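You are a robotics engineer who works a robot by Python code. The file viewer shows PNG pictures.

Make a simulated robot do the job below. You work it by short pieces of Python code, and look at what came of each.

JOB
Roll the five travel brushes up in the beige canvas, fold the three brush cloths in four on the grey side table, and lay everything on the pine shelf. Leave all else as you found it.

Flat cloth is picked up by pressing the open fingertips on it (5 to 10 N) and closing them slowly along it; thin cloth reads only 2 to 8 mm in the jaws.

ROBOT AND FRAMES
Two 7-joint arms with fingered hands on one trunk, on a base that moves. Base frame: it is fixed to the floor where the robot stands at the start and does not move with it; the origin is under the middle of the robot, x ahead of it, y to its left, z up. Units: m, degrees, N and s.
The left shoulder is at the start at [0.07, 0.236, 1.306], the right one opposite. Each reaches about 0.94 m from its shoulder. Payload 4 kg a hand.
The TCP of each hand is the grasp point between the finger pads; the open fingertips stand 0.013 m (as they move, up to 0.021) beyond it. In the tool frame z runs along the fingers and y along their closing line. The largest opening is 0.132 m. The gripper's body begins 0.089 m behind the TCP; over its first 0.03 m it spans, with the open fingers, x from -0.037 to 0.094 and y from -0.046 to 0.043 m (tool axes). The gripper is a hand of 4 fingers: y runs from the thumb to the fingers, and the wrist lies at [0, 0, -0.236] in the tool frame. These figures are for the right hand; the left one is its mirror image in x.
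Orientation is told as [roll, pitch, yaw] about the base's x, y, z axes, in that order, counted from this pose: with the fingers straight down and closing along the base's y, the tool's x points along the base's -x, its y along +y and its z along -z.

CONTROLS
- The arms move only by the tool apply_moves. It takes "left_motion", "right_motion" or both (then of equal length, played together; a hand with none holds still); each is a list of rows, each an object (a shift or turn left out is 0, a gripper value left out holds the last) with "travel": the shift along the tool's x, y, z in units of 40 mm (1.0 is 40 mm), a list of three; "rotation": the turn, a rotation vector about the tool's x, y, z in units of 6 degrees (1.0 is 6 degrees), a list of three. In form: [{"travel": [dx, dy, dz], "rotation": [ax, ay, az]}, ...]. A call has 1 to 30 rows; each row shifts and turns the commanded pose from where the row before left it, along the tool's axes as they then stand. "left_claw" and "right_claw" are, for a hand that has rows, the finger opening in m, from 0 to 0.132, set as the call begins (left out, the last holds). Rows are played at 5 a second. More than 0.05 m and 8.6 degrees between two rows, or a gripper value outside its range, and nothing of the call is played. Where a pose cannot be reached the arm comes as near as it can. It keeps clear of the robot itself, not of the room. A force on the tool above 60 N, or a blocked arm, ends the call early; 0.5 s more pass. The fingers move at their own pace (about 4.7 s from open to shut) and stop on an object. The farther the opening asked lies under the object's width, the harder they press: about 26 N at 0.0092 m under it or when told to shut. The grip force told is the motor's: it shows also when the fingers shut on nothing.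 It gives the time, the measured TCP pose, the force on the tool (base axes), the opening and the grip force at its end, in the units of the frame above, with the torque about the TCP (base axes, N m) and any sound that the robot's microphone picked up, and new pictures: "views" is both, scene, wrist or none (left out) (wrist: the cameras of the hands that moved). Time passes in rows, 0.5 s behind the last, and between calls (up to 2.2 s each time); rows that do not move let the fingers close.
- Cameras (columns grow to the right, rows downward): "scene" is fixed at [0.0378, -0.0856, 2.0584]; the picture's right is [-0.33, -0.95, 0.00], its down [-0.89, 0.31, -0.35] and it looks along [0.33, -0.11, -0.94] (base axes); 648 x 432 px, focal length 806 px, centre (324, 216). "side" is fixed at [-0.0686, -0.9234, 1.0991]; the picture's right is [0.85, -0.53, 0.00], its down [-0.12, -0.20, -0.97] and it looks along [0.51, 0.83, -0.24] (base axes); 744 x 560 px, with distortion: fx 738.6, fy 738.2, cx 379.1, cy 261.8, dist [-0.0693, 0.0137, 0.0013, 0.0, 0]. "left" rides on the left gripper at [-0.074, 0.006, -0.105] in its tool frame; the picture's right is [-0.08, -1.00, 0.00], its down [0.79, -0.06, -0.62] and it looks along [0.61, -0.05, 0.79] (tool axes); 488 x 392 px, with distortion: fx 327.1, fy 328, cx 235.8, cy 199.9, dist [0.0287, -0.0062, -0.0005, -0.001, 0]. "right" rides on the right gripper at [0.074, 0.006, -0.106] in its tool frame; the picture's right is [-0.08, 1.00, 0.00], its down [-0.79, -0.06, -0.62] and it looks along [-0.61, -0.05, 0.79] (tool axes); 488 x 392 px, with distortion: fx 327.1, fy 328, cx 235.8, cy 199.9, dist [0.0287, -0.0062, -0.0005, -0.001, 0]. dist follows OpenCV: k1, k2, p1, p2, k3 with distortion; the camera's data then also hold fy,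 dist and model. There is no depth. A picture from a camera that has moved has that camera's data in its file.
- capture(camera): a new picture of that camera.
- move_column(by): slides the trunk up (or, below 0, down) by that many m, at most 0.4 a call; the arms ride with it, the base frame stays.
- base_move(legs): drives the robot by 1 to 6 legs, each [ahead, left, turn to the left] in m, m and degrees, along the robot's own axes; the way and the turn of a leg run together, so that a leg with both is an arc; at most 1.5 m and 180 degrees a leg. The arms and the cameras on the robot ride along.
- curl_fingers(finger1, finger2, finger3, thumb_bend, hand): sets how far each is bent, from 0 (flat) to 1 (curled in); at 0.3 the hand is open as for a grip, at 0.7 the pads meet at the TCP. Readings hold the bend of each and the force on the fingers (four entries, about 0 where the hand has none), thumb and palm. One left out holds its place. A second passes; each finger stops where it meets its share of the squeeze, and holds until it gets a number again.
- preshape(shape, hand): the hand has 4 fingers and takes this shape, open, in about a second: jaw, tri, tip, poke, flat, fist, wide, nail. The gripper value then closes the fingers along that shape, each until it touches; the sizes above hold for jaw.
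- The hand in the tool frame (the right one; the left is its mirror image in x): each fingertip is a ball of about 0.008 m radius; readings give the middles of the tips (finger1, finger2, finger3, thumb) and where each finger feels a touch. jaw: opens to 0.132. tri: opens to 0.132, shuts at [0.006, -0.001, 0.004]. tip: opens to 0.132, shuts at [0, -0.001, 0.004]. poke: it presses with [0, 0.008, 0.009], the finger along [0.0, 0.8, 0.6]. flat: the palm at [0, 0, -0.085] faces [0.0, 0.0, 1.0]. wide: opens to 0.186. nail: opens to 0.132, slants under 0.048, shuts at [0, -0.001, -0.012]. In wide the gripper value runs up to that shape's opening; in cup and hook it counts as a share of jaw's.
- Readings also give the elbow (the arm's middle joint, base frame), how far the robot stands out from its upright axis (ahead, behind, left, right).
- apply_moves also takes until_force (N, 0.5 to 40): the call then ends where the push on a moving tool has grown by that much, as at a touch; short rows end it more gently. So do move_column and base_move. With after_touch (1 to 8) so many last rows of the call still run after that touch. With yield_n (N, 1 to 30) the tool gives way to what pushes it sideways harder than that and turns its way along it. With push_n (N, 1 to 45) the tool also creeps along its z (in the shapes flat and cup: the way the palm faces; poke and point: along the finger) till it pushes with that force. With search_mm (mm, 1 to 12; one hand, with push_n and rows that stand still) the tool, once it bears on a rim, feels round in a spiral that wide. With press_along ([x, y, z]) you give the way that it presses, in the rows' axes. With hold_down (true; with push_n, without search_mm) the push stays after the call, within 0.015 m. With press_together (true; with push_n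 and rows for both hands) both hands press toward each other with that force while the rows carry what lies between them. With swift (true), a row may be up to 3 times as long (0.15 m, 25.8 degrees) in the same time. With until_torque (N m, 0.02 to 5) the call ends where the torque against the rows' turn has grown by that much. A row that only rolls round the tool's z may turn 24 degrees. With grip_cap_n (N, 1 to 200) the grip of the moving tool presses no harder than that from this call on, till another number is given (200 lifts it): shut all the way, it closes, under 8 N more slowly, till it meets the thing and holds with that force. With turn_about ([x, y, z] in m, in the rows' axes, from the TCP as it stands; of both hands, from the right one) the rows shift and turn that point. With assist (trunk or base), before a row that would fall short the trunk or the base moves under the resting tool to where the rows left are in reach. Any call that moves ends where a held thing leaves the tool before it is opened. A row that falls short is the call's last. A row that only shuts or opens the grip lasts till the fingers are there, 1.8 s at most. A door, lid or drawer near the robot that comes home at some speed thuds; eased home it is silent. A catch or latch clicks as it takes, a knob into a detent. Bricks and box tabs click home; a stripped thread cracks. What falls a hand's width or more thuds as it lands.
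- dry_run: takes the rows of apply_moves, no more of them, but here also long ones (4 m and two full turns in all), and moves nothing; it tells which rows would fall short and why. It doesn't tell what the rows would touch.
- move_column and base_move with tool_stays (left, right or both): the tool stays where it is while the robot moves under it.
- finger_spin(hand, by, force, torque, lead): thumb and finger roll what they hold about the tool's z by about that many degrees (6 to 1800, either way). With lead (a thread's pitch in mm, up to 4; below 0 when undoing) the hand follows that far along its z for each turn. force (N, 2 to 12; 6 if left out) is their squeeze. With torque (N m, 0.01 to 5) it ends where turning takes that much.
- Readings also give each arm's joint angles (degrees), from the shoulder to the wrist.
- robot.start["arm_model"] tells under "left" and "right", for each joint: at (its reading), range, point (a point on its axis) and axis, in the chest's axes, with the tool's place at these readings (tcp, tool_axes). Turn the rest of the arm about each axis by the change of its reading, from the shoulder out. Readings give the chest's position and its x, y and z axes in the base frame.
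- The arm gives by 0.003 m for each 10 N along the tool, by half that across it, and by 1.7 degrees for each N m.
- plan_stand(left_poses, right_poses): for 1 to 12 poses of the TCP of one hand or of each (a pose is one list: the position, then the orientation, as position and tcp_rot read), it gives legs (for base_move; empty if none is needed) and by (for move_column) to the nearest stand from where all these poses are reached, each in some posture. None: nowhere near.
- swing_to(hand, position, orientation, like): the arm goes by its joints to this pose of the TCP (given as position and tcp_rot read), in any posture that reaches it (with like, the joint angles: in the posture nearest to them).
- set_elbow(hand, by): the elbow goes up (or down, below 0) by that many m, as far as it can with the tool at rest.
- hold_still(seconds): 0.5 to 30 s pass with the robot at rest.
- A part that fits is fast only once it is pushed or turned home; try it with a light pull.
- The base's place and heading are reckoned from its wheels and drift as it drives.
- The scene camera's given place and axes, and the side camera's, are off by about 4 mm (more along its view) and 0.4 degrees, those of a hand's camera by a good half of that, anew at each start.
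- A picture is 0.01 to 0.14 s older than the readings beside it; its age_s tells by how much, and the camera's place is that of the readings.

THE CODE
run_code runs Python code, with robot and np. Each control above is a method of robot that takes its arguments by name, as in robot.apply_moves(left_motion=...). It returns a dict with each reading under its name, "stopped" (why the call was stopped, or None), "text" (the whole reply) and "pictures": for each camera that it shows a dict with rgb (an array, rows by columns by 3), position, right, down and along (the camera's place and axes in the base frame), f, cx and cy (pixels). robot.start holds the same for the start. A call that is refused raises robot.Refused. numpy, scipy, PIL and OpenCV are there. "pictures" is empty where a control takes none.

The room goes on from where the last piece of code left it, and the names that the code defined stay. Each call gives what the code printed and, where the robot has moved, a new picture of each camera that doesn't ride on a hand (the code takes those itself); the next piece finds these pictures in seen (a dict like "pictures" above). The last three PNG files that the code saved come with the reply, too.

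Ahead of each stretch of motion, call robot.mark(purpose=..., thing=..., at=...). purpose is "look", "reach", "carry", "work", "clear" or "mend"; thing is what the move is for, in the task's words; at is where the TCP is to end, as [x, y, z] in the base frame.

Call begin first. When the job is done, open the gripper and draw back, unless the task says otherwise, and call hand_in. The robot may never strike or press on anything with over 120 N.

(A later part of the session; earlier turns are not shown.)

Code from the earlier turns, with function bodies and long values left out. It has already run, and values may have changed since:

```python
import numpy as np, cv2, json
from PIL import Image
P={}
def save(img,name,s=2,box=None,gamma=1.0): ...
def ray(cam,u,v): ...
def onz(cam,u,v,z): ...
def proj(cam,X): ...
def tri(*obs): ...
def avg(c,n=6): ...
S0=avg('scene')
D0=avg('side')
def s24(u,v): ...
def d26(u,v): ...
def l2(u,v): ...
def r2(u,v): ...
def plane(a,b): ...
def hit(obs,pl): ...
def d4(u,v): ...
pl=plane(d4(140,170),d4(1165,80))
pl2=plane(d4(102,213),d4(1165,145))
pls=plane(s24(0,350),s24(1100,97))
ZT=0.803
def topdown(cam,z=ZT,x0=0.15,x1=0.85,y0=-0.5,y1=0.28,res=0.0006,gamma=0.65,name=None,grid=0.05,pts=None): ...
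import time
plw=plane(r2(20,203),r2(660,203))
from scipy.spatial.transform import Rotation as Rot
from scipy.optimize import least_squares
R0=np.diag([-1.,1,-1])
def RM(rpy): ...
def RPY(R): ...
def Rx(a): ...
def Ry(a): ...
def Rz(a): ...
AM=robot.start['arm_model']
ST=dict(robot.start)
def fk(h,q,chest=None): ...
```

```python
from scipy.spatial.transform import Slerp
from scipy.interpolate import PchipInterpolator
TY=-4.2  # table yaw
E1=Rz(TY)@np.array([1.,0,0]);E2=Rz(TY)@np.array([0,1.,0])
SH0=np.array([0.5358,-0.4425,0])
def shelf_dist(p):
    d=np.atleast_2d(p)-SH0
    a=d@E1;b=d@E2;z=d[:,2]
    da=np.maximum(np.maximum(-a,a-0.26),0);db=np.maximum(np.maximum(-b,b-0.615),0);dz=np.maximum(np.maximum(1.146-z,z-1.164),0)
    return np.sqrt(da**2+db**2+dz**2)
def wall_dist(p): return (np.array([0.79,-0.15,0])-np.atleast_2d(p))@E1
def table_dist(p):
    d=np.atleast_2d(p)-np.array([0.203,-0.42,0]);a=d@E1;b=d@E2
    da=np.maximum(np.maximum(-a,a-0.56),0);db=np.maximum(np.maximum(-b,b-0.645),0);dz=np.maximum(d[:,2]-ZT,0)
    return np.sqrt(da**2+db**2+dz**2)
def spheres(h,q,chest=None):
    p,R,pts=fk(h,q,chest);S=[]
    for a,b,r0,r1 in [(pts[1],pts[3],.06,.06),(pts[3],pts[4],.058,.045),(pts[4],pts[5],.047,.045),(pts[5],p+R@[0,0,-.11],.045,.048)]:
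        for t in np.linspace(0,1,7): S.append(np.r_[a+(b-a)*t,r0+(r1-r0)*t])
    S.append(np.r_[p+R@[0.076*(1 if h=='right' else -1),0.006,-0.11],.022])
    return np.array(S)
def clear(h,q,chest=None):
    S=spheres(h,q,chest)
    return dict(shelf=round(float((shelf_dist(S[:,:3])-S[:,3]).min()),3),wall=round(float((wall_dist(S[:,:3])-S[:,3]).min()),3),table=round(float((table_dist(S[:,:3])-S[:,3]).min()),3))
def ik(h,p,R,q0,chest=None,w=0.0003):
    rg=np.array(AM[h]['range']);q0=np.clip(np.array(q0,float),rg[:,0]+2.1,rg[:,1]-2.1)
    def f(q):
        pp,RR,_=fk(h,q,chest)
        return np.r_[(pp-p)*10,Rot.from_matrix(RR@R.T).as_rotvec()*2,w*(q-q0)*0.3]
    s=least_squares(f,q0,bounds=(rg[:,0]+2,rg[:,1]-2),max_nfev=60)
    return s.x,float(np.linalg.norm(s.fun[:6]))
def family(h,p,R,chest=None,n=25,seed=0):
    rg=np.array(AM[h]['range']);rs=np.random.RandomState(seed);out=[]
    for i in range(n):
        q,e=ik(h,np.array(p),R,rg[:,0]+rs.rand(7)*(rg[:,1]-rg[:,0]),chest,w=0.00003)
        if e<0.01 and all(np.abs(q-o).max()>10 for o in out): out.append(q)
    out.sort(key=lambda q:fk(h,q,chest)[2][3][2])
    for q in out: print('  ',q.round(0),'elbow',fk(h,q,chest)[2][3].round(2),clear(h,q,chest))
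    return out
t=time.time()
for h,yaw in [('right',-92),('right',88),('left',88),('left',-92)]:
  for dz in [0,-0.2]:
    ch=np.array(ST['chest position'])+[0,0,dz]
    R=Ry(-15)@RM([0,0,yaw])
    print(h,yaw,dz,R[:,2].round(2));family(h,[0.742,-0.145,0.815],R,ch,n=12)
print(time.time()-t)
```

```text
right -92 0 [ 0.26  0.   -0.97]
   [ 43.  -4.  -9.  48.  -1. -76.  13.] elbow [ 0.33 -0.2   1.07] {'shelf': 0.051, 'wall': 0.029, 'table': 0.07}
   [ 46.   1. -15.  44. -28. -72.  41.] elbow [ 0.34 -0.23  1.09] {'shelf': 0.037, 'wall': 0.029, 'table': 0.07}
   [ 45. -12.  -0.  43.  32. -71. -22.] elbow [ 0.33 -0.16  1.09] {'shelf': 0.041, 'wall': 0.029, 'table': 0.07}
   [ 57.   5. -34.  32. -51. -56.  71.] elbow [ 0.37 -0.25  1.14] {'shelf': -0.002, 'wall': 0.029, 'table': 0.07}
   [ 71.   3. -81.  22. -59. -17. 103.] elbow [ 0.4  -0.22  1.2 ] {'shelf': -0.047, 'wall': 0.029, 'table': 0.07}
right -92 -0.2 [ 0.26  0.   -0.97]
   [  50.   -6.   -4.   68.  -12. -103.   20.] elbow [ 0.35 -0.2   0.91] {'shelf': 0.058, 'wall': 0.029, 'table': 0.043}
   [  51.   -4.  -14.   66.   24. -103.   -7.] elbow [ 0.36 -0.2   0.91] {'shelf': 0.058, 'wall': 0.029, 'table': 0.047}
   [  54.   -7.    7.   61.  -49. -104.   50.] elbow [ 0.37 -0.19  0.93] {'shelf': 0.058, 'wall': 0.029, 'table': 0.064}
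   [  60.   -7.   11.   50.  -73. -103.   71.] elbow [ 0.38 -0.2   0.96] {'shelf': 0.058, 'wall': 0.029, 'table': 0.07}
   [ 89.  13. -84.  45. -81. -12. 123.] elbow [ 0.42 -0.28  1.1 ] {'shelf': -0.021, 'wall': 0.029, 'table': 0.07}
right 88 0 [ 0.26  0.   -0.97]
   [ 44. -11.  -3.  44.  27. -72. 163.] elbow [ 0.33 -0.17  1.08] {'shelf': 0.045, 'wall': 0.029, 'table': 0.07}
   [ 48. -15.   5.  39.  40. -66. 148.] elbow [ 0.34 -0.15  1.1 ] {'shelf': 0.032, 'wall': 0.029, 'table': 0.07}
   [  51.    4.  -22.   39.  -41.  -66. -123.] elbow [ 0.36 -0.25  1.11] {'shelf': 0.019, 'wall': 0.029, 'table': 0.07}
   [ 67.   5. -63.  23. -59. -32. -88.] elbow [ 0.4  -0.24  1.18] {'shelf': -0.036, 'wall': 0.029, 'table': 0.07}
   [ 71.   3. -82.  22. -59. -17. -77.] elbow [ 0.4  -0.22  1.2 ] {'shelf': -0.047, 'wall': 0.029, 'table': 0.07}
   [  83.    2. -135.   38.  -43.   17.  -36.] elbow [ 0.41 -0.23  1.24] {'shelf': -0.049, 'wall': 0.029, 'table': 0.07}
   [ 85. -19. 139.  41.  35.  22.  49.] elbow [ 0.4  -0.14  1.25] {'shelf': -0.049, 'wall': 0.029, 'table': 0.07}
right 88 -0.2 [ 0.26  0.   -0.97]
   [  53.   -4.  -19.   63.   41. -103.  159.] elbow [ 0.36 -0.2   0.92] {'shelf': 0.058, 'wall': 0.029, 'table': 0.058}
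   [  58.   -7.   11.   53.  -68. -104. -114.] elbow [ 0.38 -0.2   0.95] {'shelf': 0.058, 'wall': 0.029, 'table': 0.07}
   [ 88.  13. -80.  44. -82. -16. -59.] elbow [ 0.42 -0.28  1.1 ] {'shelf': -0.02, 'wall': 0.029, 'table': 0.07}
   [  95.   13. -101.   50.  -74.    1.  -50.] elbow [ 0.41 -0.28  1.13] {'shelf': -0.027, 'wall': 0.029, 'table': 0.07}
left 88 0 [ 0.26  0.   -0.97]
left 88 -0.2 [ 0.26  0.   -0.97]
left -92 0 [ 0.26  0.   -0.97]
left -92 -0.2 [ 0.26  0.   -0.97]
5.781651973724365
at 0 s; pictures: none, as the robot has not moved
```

```python
CMD={}
def meas(h): return np.array(ST[h+'_position'],float),RM(ST[h+'_tcp_rot'])
def sync(h): CMD[h]=meas(h)
for h in ['left','right']: sync(h)
def upd(r):
    for k,v in r.items():
        if k!='pictures': ST[k]=v
    return r
def show(hs=('left','right'),tips=False):
    print('t',ST['time_s'],'stopped',ST['stopped'],'chest z',ST['chest position'][2])
    for h in hs:
        print(h,ST[h+'_position'],ST[h+'_tcp_rot'],'F',ST[h+'_force'],'open',ST[h+'_opening'],'grip',ST[h+'_grasp_force'],'ff',ST[h+'_finger forces'],'q',ST[h+'_joint angles'],'cmd-meas',((CMD[h][0]-meas(h)[0])*1000).round(1),clear(h,ST[h+'_joint angles'],ST['chest position']))
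        if tips: print('   tips',ST[h+'_fingertips'],'bend',ST[h+'_bend'])
    for l in ST['text'].split('\n'):
        if any(w in l.lower() for w in ['sound','thud','click','short','heard']): print('  >>',l)
def curve(start,wps,N=400,rot_w=0.3):
    ps=[np.array(start[0],float)];Rs=[start[1]]
    for w in wps:
        ps.append(np.array(w[0],float));Rs.append(Rs[-1] if w[1] is None else w[1])
    d=[max(np.linalg.norm(ps[i+1]-ps[i]),rot_w*np.linalg.norm(Rot.from_matrix(Rs[i+1]@Rs[i].T).as_rotvec()),1e-5) for i in range(len(ps)-1)]
    s=np.r_[0,np.cumsum(d)];ss=np.linspace(0,s[-1],N)
    Pp=PchipInterpolator(s,np.array(ps))(ss) if len(ps)>2 else ps[0]+np.outer(ss/s[-1],ps[1]-ps[0])
    RR=Slerp(s,Rot.from_matrix(np.array(Rs)))(np.clip(ss,0,s[-1]))
    return Pp,RR
def sample(start,wps,v=0.035,w=7.0,n=None,ease=True):
    Pp,RR=curve(start,wps)
    dp=np.linalg.norm(np.diff(Pp,axis=0),axis=1);dr=np.degrees((RR[1:]*RR[:-1].inv()).magnitude())
    c=np.r_[0,np.cumsum(np.maximum(dp/v,dr/w)+1e-9)]
    if n is None: n=max(1,int(np.ceil(c[-1]+(1.5 if ease and c[-1]>1.5 else 0))))
    wt=np.ones(n)
    if ease and n>=4: wt[0]=wt[-1]=0.45;wt[1]=wt[-2]=0.85
    tt=np.cumsum(wt)/wt.sum()*c[-1]
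    idx=np.interp(tt,c,np.arange(len(c)))
    sl=Slerp(np.arange(len(c)),RR)
    return [(np.array([np.interp(i,np.arange(len(c)),Pp[:,k]) for k in range(3)]),sl(min(i,len(c)-1)).as_matrix()) for i in idx]
def torows(start,poses):
    rows=[];p,R=start
    for q,Q in poses:
        rows.append({'travel':(R.T@(q-p)/0.04).round(5).tolist(),'rotation':(np.degrees(Rot.from_matrix(R.T@Q).as_rotvec())/6).round(5).tolist()});p,R=q,Q
    return rows
def play(L=None,R=None,lc=None,rc=None,dry=False,**kw):
    a={};n=max(len(x) for x in (L,R) if x is not None)
    for h,x,c in (('left',L,lc),('right',R,rc)):
        if x is not None:
            x=list(x)+[x[-1] if len(x) else CMD[h]]*(n-len(x))
            a[h+'_motion']=torows(CMD[h],x)
            if c is not None and not dry: a[h+'_claw']=c
    if dry:
        r=robot.dry_run(**a);print(r['text']);return r
    r=upd(robot.apply_moves(**a,**kw))
    for h,x in (('left',L),('right',R)):
        if x is not None:
            if r['stopped'] or 'push_n' in kw: sync(h)
            elif len(x): CMD[h]=x[-1]
    return r
def go(L=None,R=None,v=0.035,w=7.0,n=None,pre=0,post=0,ease=True,**kw):
    if n is None: n=max(len(sample(CMD[h],x,v,w,ease=ease)) for h,x in (('left',L),('right',R)) if x is not None)
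    o=[None if x is None else [CMD[h]]*pre+sample(CMD[h],x,v,w,n,ease) for h,x in (('left',L),('right',R))]
    o=[None if x is None else x+[x[-1]]*post for x in o]
    return play(o[0],o[1],**kw)
def V(*a): return np.array(a,float)
def mark(p,t,at): robot.mark(purpose=p,thing=t,at=[round(float(x),3) for x in at])
gA=V(0.339,-0.1384,ZT+0.055);gC=V(0.356,-0.4025,ZT+0.055)
Lw=[(gA+[0.01,0.02,0.06],RM([0,0,-5])),(gA,RM([0,0,-6.3]))];Rw=[(gC+[0.01,-0.02,0.05],RM([0,0,-2])),(gC,RM([0,0,-3]))]
go(Lw,Rw,dry=True)
```

```text
every row is in reach
left fingertips at the last pose, as now bent (base frame): [[0.369, -0.066, 0.854], [0.346, -0.064, 0.854], [0.323, -0.061, 0.854], [0.33, -0.213, 0.855]]
right fingertips at the last pose, as now bent (base frame): [[0.336, -0.326, 0.854], [0.359, -0.327, 0.854], [0.382, -0.329, 0.854], [0.351, -0.476, 0.855]]
at 0 s; pictures: scene, side
```

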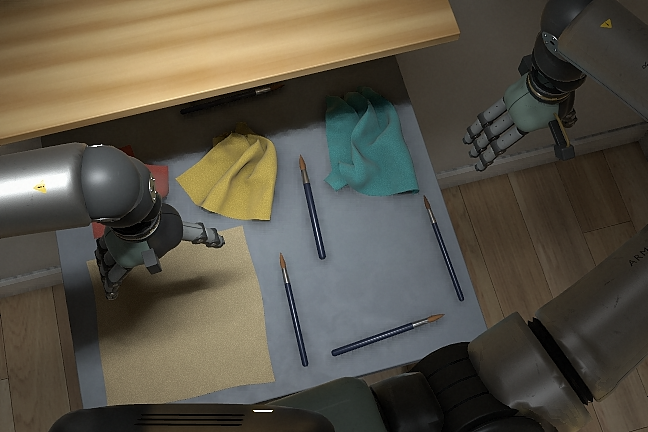

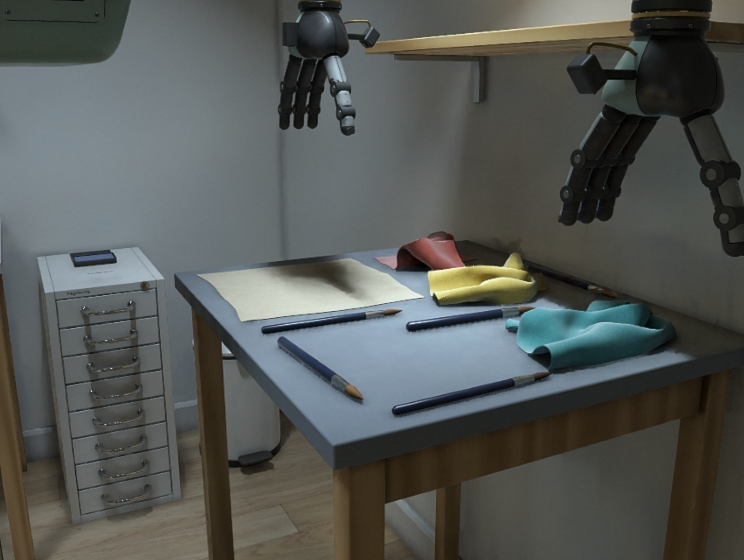

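```python
mark('reach','travel brushes',gA-[0,0,0.04])
t=time.time()
r=go(Lw,Rw,v=0.022,lc=0.03,rc=0.03);print(time.time()-t)
show(tips=True)
def hand(h,name=None,s=2,pts=None,gamma=0.8):
    c=robot.capture(camera=h)['pictures'][h]
    im=np.clip(255*(c['rgb']/255.)**gamma,0,255).astype(np.uint8)
    im=cv2.resize(im,None,fx=s,fy=s,interpolation=cv2.INTER_CUBIC)
    if pts is not None:
        for u,v in proj(c,pts): cv2.circle(im,(int((u+.5)*s),int((v+.5)*s)),4,(255,0,255),1)
    Image.fromarray(im).save(name or h+'.png');return c
cl=hand('left',pts=[[0.2549,-0.129,0.808],[0.4431,-0.1499,0.808],[0.339,-0.1384,0.808]])
cr=hand('right',pts=[[0.2705,-0.398,0.808],[0.4616,-0.408,0.808],[0.356,-0.4025,0.808]])
```

```text
3.4856317043304443
t 4.0 stopped None chest z 1.3049
left [0.3382, -0.1374, 0.8595] [-0.1, -0.1, -6.2] F [-0.3, 0.8, -0.3] open 0.0294 grip 0.0 ff [0.1, 0.0, 0.0, 0.0, 0.1, 0.1] q [93.1, -17.0, -117.4, 95.2, -61.4, 0.2, -74.6] cmd-meas [ 0.8 -1.  -1.5] {'shelf': 0.166, 'wall': 0.354, 'table': 0.119}
   tips [[-0.023, 0.0221, 0.0052], [0.0011, 0.0221, 0.0045], [0.0233, 0.0218, 0.006], [0.0001, -0.0247, 0.0033]] bend [0.61, 0.61, 0.61, 0.61]
right [0.3552, -0.4015, 0.8586] [0.2, 0.0, -3.0] F [0.1, 0.2, -0.2] open 0.0303 grip 0.0 ff [0.0, 0.0, 0.0, 0.1, 0.0, 0.1] q [-55.5, 113.0, 17.2, 122.4, -48.5, -8.8, 46.6] cmd-meas [ 0.8 -1.  -0.6] {'shelf': 0.131, 'wall': 0.363, 'table': 0.119}
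   tips [[0.023, 0.0238, 0.0051], [0.0001, 0.0235, 0.0052], [-0.0233, 0.0225, 0.0049], [-0.0001, -0.0244, 0.0018]] bend [0.61, 0.61, 0.61, 0.61]
at 4 s; pictures: scene, side, left.png, right.png
```

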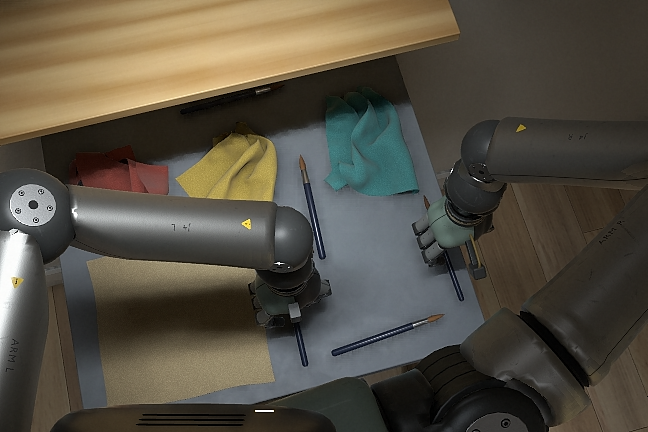

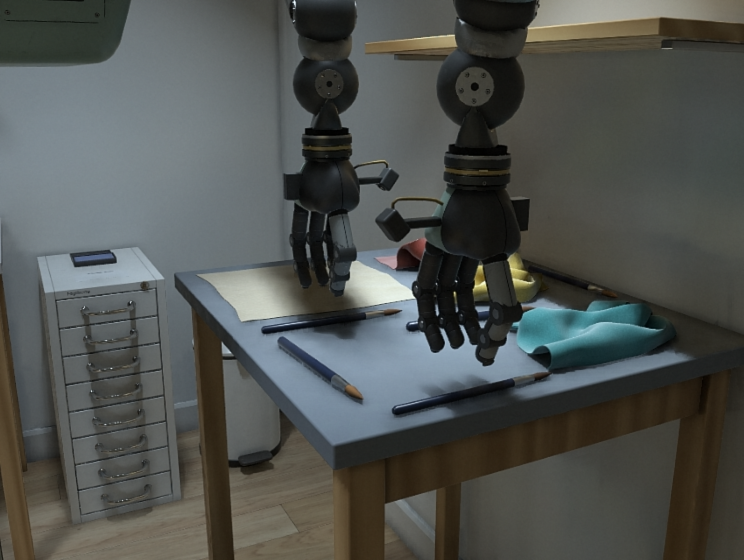

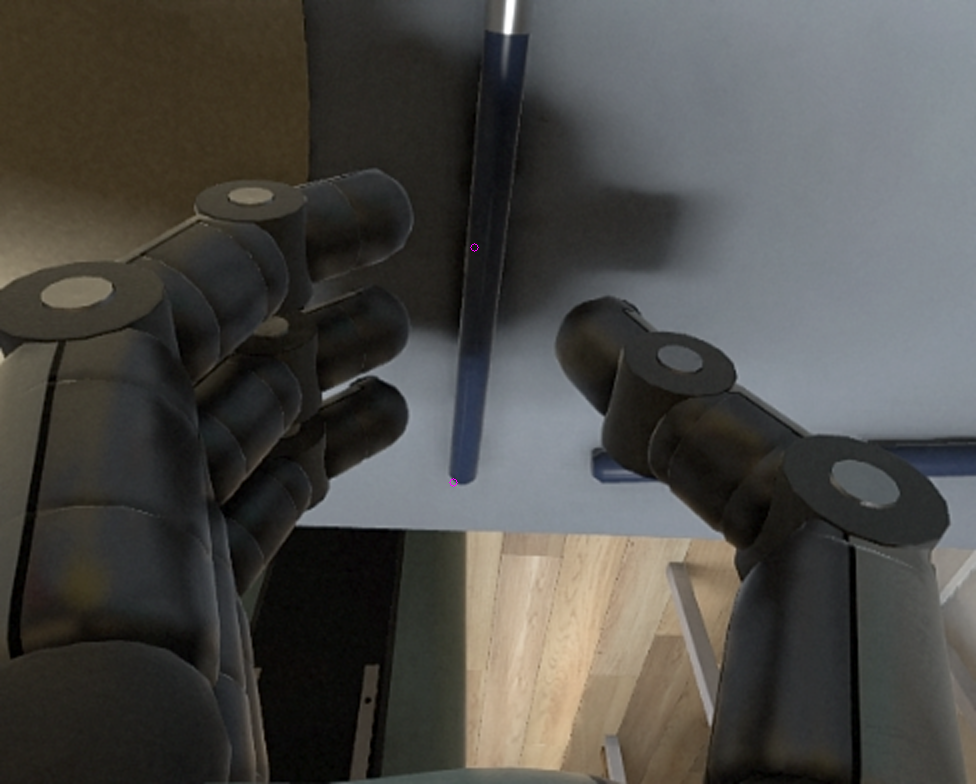

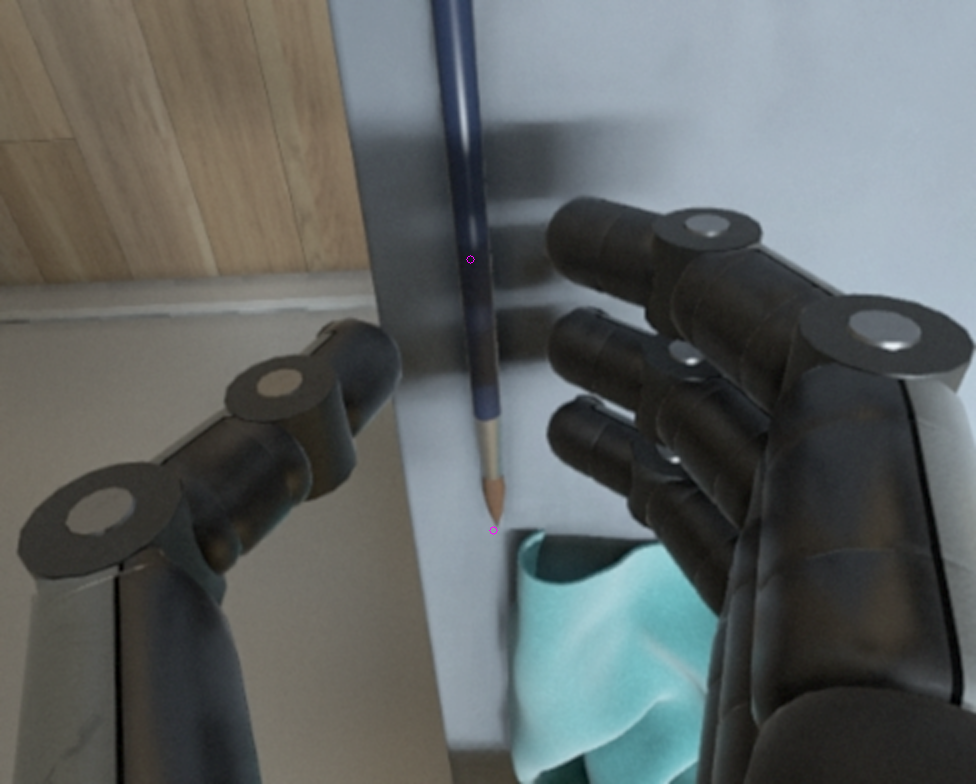

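```python
for h in ['left','right']: CMD[h]=(meas(h)[0],CMD[h][1])
gA=V(0.339,-0.1395,ZT+0.020);gC=V(0.356,-0.4005,ZT+0.020)
mark('reach','travel brushes',gA-[0,0,0.006])
r=go([(gA,None)],[(gC,None)],n=3);show()
r=go([(gA-[0,0,0.012],None)],[(gC-[0,0,0.012],None)],n=6,ease=False,until_force=2.5);show(tips=True)
print(r['text'])
```

```text
t 5.1 stopped None chest z 1.3053
left [0.3394, -0.1393, 0.822] [-0.1, 0.0, -6.1] F [-0.3, 0.3, -0.3] open 0.0294 grip 0.0 ff [0.1, 0.0, 0.1, 0.0, 0.1, 0.0] q [85.2, -16.6, -117.5, 89.8, -63.6, -4.8, -79.6] cmd-meas [-0.4 -0.2  1. ] {'shelf': 0.148, 'wall': 0.355, 'table': 0.083}
right [0.3548, -0.4007, 0.8229] [0.2, 0.1, -3.0] F [-0.1, 0.3, 0.2] open 0.0303 grip 0.1 ff [0.0, 0.0, 0.0, 0.1, 0.0, 0.0] q [-62.9, 118.3, 15.7, 118.8, -39.3, -9.9, 46.9] cmd-meas [1.2 0.2 0.1] {'shelf': 0.129, 'wall': 0.361, 'table': 0.084}
t 6.7 stopped stopped in row 6 (left hand): the force on the tool changed by as much as was asked; the commanded pose now lies on the row's line, as far along as the tool got chest z 1.3061
left [0.3392, -0.1395, 0.815] [-0.2, -0.1, -6.1] F [-0.4, 0.1, 0.1] open 0.0294 grip 0.0 ff [0.0, 0.0, 0.1, 0.0, 0.1, 0.0] q [81.8, -15.7, -115.7, 88.1, -66.1, -7.5, -82.0] cmd-meas [0. 0. 0.] {'shelf': 0.142, 'wall': 0.355, 'table': 0.075}
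   tips [[-0.023, 0.0221, 0.0052], [0.0011, 0.0221, 0.0045], [0.0222, 0.0228, 0.0046], [0.0005, -0.0241, 0.0027]] bend [0.61, 0.61, 0.61, 0.61]
right [0.3555, -0.4009, 0.8156] [0.2, 0.1, -3.0] F [0.1, -0.1, 0.3] open 0.0306 grip 0.1 ff [0.1, 0.0, 0.0, 0.1, 0.4, 0.0] q [-63.8, 121.4, 13.2, 118.0, -35.3, -9.5, 47.9] cmd-meas [0. 0. 0.] {'shelf': 0.13, 'wall': 0.362, 'table': 0.076}
   tips [[0.023, 0.0238, 0.0051], [0.0001, 0.0235, 0.0052], [-0.0233, 0.0225, 0.0049], [-0.0001, -0.0244, 0.0018]] bend [0.61, 0.61, 0.61, 0.61]
time_s: 6.7
left_position: [0.3392, -0.1395, 0.815]
left_tcp_rot: [-0.2, -0.1, -6.1]
left_force: [-0.4, 0.1, 0.1]
left_wrist_torque: [0.0, -0.06, 0.01]
left_opening: 0.0294
left_grasp_force: 0.0
left_shape: jaw
left_bend: [0.61, 0.61, 0.61, 0.61]
left_finger forces: [0.0, 0.0, 0.1, 0.0, 0.1, 0.0]
left_fingertips: [[-0.023, 0.0221, 0.0052], [0.0011, 0.0221, 0.0045], [0.0222, 0.0228, 0.0046], [0.0005, -0.0241, 0.0027]]
left_joint angles: [81.8, -15.7, -115.7, 88.1, -66.1, -7.5, -82.0]
left_elbow: [0.3911, 0.1141, 1.246]
right_position: [0.3555, -0.4009, 0.8156]
right_tcp_rot: [0.2, 0.1, -3.0]
right_force: [0.1, -0.1, 0.3]
right_wrist_torque: [-0.01, 0.02, 0.0]
right_opening: 0.0306
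right_grasp_force: 0.1
right_shape: jaw
right_bend: [0.61, 0.61, 0.61, 0.61]
right_finger forces: [0.1, 0.0, 0.0, 0.1, 0.4, 0.0]
right_fingertips: [[0.023, 0.0238, 0.0051], [0.0001, 0.0235, 0.0052], [-0.0233, 0.0225, 0.0049], [-0.0001, -0.0244, 0.0018]]
right_touch: [-, -, -, [-0.0064, -0.0275, 0.0137]]
right_joint angles: [-63.8, 121.4, 13.2, 118.0, -35.3, -9.5, 47.9]
right_elbow: [0.2509, -0.5279, 1.3621]
left joints allow a turn about the tool's z of: [100.0, -260.0]
right joints allow a turn about the tool's z of: [120.0, -230.0]
trunk travel left (down, up): [-0.786, 0.154]
robot x, y, heading: [0.001, -0.0015, 0.0]
stands out: [0.46, 0.29, 0.3, 0.62]
chest position: [0.0039, -0.0029, 1.3061]
chest axes: [[1.0, 0.0, -0.003], [0.0, 1.0, 0.0022], [0.003, -0.0022, 1.0]]
stopped in row 6 (left hand): the force on the tool changed by as much as was asked; the commanded pose now lies on the row's line, as far along as the tool got
at 7 s; pictures: scene, side
```

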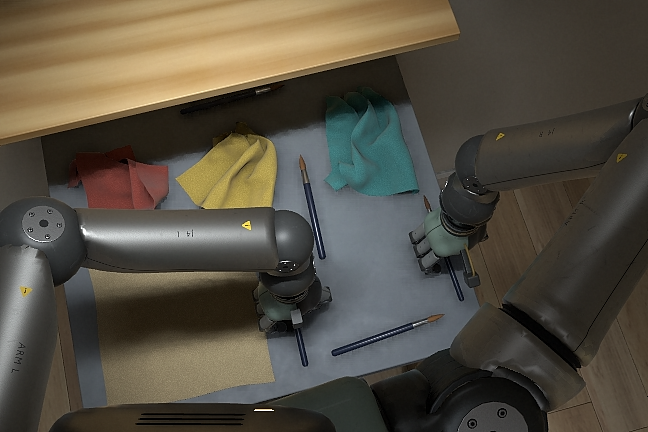

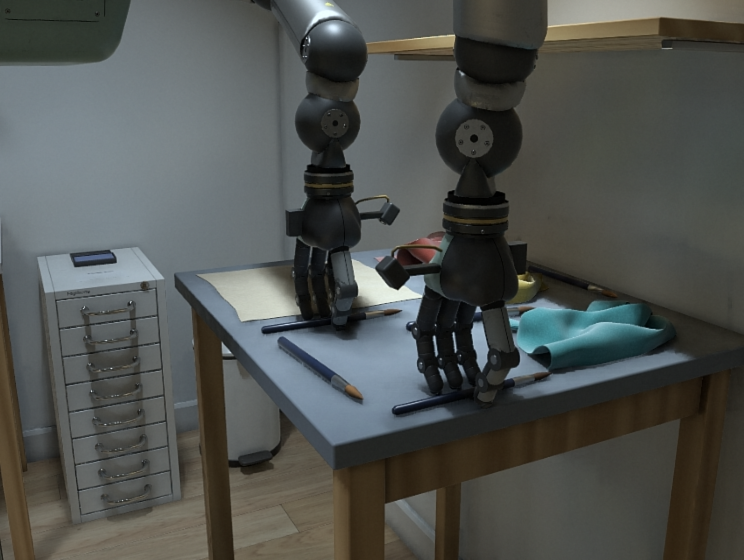

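```python
r=play([CMD['left']]*5,[CMD['right']]*5,lc=0.0,rc=0.0,grip_cap_n=6);show(tips=True)
print(ST.get('left_touch'),ST.get('right_touch'))
cl=hand('left');cr=hand('right')
```

```text
t 9.2 stopped None chest z 1.3062
left [0.3392, -0.1395, 0.8156] [-0.2, -0.1, -6.1] F [-0.3, 0.7, 1.5] open 0.0057 grip 4.6 ff [0.9, 1.5, 0.9, 0.1, 3.8, 0.0] q [81.8, -15.7, -115.6, 88.2, -66.1, -7.5, -82.0] cmd-meas [ 0.   0.  -0.6] {'shelf': 0.143, 'wall': 0.356, 'table': 0.076}
   tips [[-0.0231, 0.0095, 0.005], [-0.0002, 0.0085, 0.0053], [0.0236, 0.0088, 0.0046], [0.0, -0.0121, 0.0036]] bend [0.7, 0.69, 0.69, 0.68]
right [0.3557, -0.4002, 0.8162] [0.3, 0.0, -3.0] F [0.1, 0.6, 3.1] open 0.0024 grip 5.4 ff [1.8, 1.1, 1.5, 0.0, 3.8, 0.0] q [-63.6, 121.4, 13.2, 118.0, -35.3, -9.5, 47.9] cmd-meas [-0.2 -0.7 -0.6] {'shelf': 0.13, 'wall': 0.361, 'table': 0.078}
   tips [[0.0232, 0.0063, 0.0052], [-0.0005, 0.0077, 0.0052], [-0.0229, 0.0074, 0.0049], [0.0001, -0.0103, 0.003]] bend [0.7, 0.7, 0.7, 0.69]
[[-0.0226, 0.0034, 0.0077], [0.0008, 0.0026, 0.0079], [0.0233, 0.0038, 0.0068], [0.0004, -0.0063, 0.0072]] [[0.0235, 0.002, 0.0096], [0.0001, 0.0029, 0.0089], [-0.0224, 0.0031, 0.0084], [0.0001, -0.0066, 0.0088]]
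at 9 s; pictures: scene, side, left.png, right.png
```

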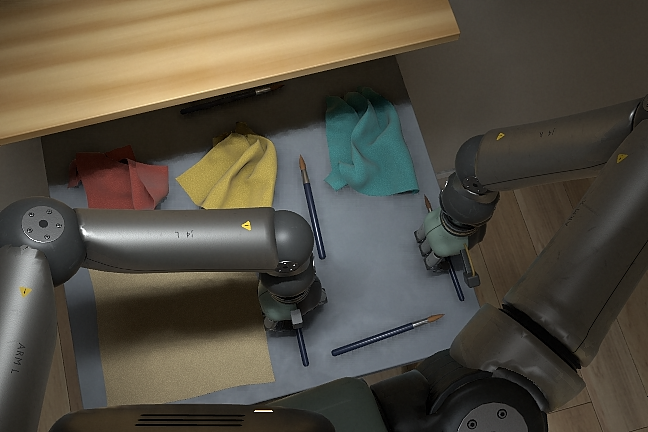

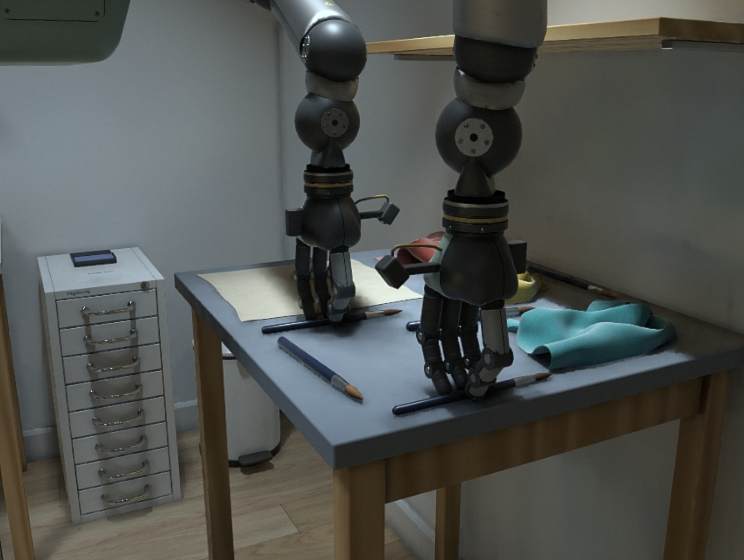

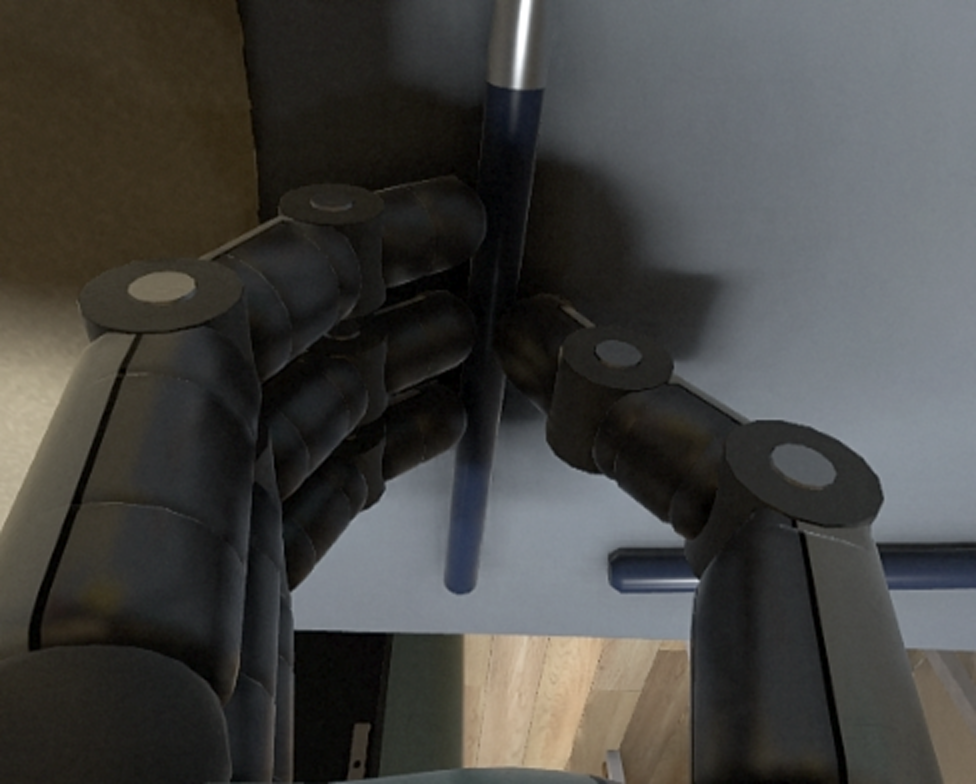

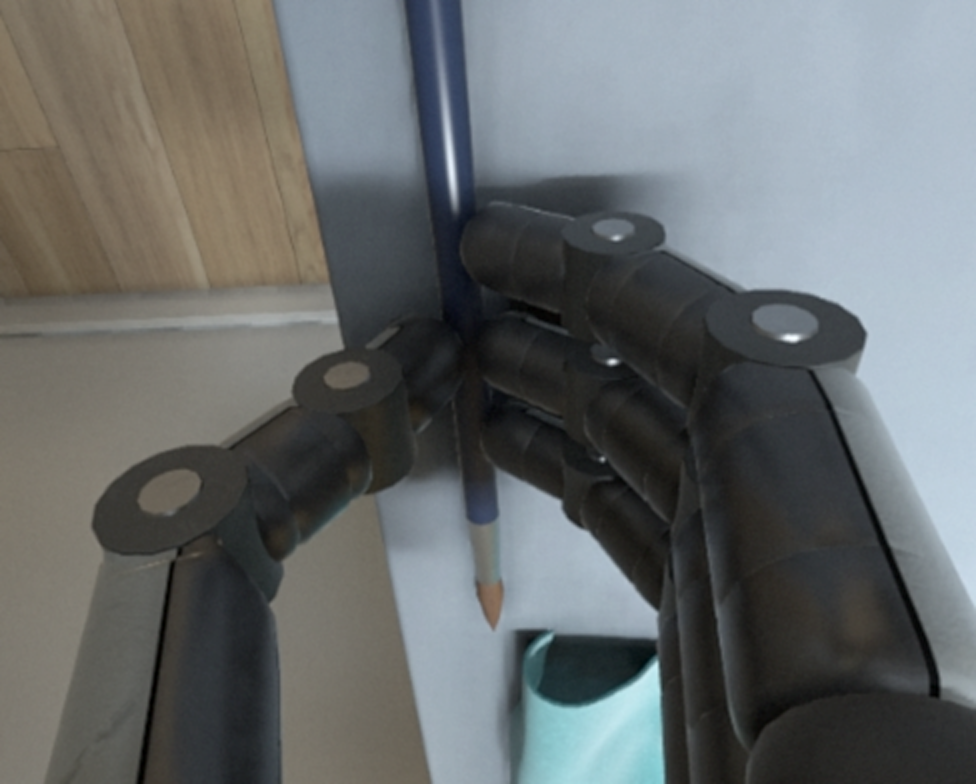

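```python
mark('carry','travel brushes',[0.376,0.012,0.818])
r=go([(CMD['left'][0]+[0,0,0.028],None)],[(CMD['right'][0]+[0,0,0.028],None)],n=5);show(tips=True)
print(ST.get('left_touch'),ST.get('right_touch'))
cl=hand('left');cr=hand('right')
```

```text
t 10.3 stopped stopped in row 4 (left hand): the held thing left the tool; the commanded pose is now the measured one chest z 1.3061
left [0.3395, -0.1394, 0.8349] [-0.2, -0.1, -6.1] F [-0.7, 0.6, 0.0] open 0.0 grip 3.3 ff [0.0, 0.0, 0.0, 0.0, 0.0, 0.0] q [83.8, -15.0, -113.6, 90.5, -67.8, -6.5, -80.6] cmd-meas [0. 0. 0.] {'shelf': 0.145, 'wall': 0.354, 'table': 0.096}
   tips [[-0.0229, 0.0053, 0.005], [-0.0002, 0.0077, 0.0059], [0.0234, 0.0056, 0.0045], [-0.0001, -0.0082, 0.0038]] bend [0.71, 0.7, 0.71, 0.7]
right [0.3548, -0.4007, 0.8353] [0.3, 0.1, -3.0] F [0.0, 0.0, -0.4] open 0.0006 grip 3.1 ff [0.1, 0.0, 0.0, 0.0, 0.0, 0.1] q [-58.8, 120.2, 11.7, 120.2, -38.1, -8.7, 48.2] cmd-meas [0. 0. 0.] {'shelf': 0.13, 'wall': 0.362, 'table': 0.096}
   tips [[0.0233, 0.0037, 0.0041], [0.0003, 0.0072, 0.005], [-0.0226, 0.0033, 0.0033], [-0.0006, -0.0073, 0.0022]] bend [0.72, 0.7, 0.72, 0.71]
[[-0.0226, 0.0034, 0.0077], [0.0008, 0.0026, 0.0079], [0.0233, 0.0038, 0.0068], [0.0004, -0.0063, 0.0072]] [[0.0235, 0.002, 0.0096], [0.0001, 0.0029, 0.0089], [-0.0224, 0.0031, 0.0084], [0.0001, -0.0066, 0.0088]]
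at 10 s; pictures: scene, side, left.png, right.png
```

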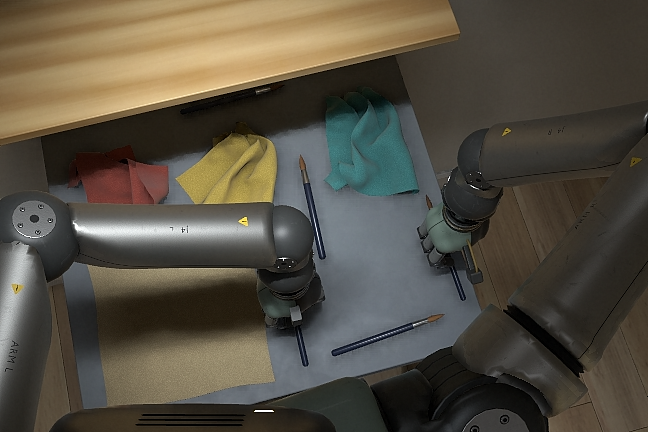

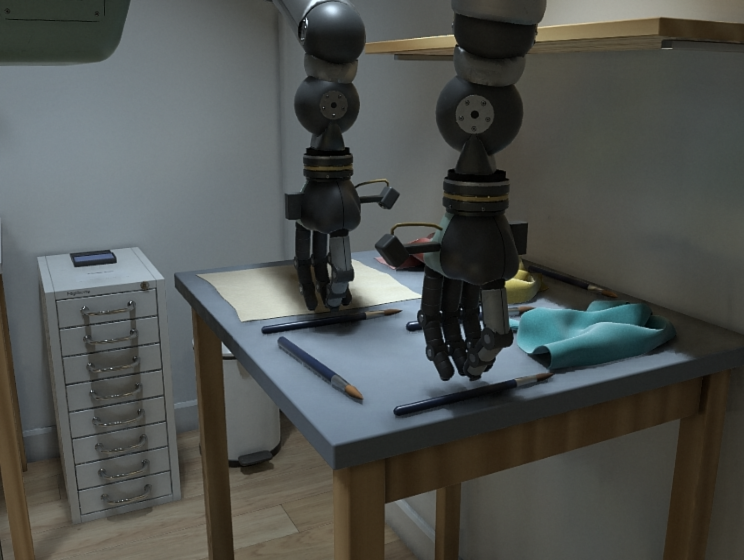

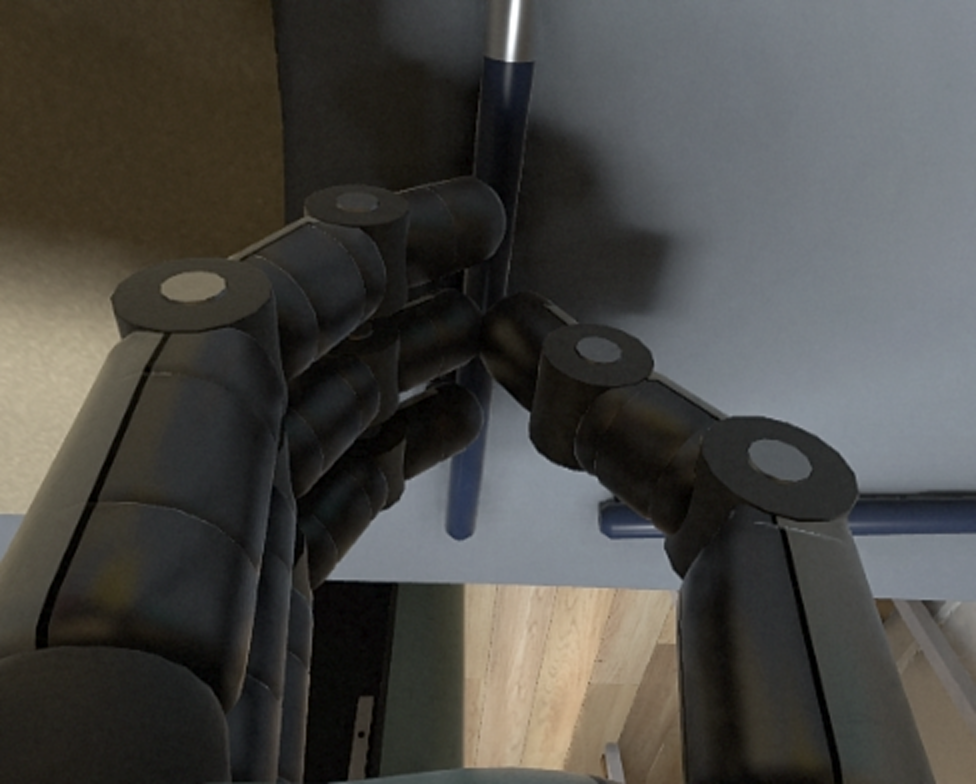

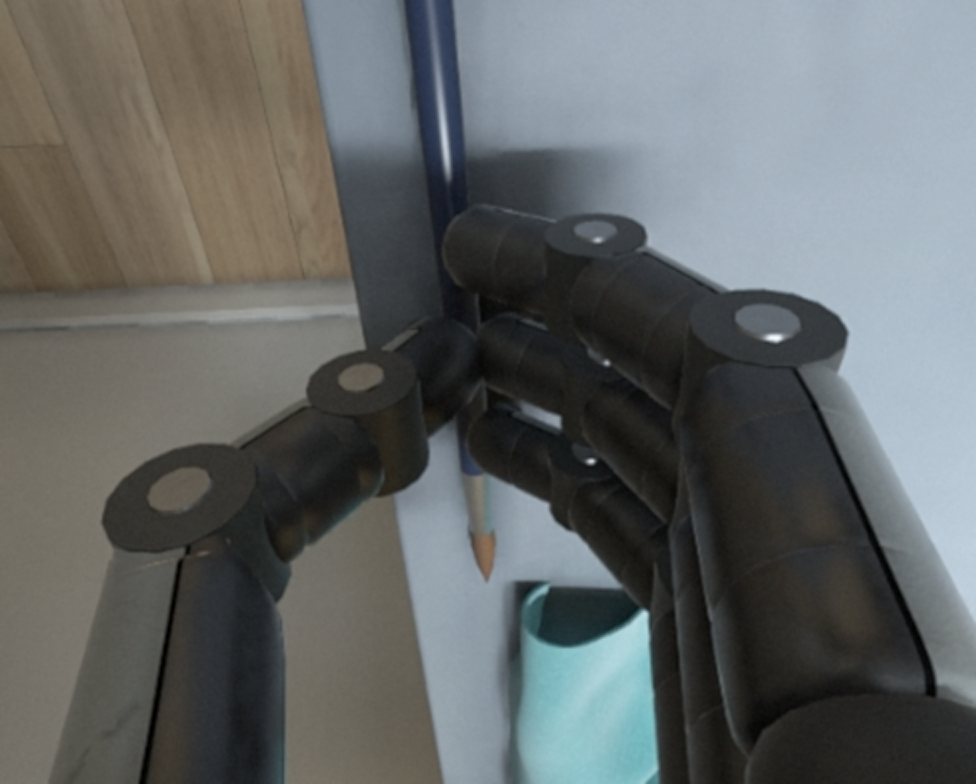

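```python
sync('right')
mark('mend','travel brushes',[0.339,-0.139,0.81])
upd(robot.preshape(shape='nail',hand='left'));upd(robot.preshape(shape='nail',hand='right'));show(tips=True)
r=play([CMD['left']],[CMD['right']],lc=0.022,rc=0.022);show(tips=True)
cl=hand('left');cr=hand('right')
```

```text
t 12.2 stopped None chest z 1.3062
left [0.3393, -0.1395, 0.8346] [-0.2, -0.1, -6.1] F [-0.4, 0.3, 0.0] open 0.1317 grip 0.0 ff [0.0, 0.0, 0.2, 0.0, 0.0, 0.0] q [83.7, -15.0, -113.6, 90.5, -67.8, -6.5, -80.6] cmd-meas [0.2 0.1 0.3] {'shelf': 0.145, 'wall': 0.354, 'table': 0.095}
   tips [[-0.0218, 0.0975, -0.0064], [-0.0003, 0.0739, 0.0059], [0.0225, 0.1034, -0.012], [0.0001, -0.0758, 0.0035]] bend [0.06, 0.3, 0.01, 0.3]
right [0.355, -0.4006, 0.8352] [0.2, 0.1, -3.0] F [0.1, 0.2, -0.1] open 0.132 grip 0.0 ff [0.0, 0.1, 0.0, 0.0, 0.0, 0.0] q [-58.8, 120.2, 11.7, 120.2, -38.1, -8.7, 48.2] cmd-meas [-0.2 -0.1  0.1] {'shelf': 0.13, 'wall': 0.362, 'table': 0.096}
   tips [[0.0231, 0.1002, -0.0096], [0.0001, 0.0711, 0.006], [-0.0228, 0.0996, -0.0102], [-0.0002, -0.0701, 0.0063]] bend [0.04, 0.31, 0.04, 0.31]
t 15.2 stopped None chest z 1.3062
left [0.3394, -0.1395, 0.8346] [-0.2, -0.1, -6.1] F [-0.5, 0.5, 0.0] open 0.0225 grip 0.0 ff [0.1, 0.0, 0.0, 0.0, 0.0, 0.0] q [83.7, -15.0, -113.6, 90.5, -67.8, -6.5, -80.6] cmd-meas [0.1 0.1 0.3] {'shelf': 0.145, 'wall': 0.354, 'table': 0.095}
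   tips [[-0.0234, 0.1033, -0.013], [0.0001, 0.0179, -0.0109], [0.0229, 0.1009, -0.0112], [0.0, -0.0202, -0.0126]] bend [0.0, 0.7, 0.02, 0.52]
right [0.3551, -0.4006, 0.8352] [0.2, 0.1, -3.0] F [0.2, -0.1, -0.2] open 0.0216 grip 0.1 ff [0.0, 0.1, 0.1, 0.0, 0.1, 0.1] q [-58.8, 120.2, 11.7, 120.2, -38.1, -8.7, 48.2] cmd-meas [-0.3 -0.1  0.1] {'shelf': 0.13, 'wall': 0.362, 'table': 0.096}
   tips [[0.0229, 0.0987, -0.0094], [0.0002, 0.019, -0.0115], [-0.0219, 0.101, -0.0107], [-0.0004, -0.0212, -0.0123]] bend [0.04, 0.69, 0.02, 0.52]
at 15 s; pictures: scene, side, left.png, right.png
```

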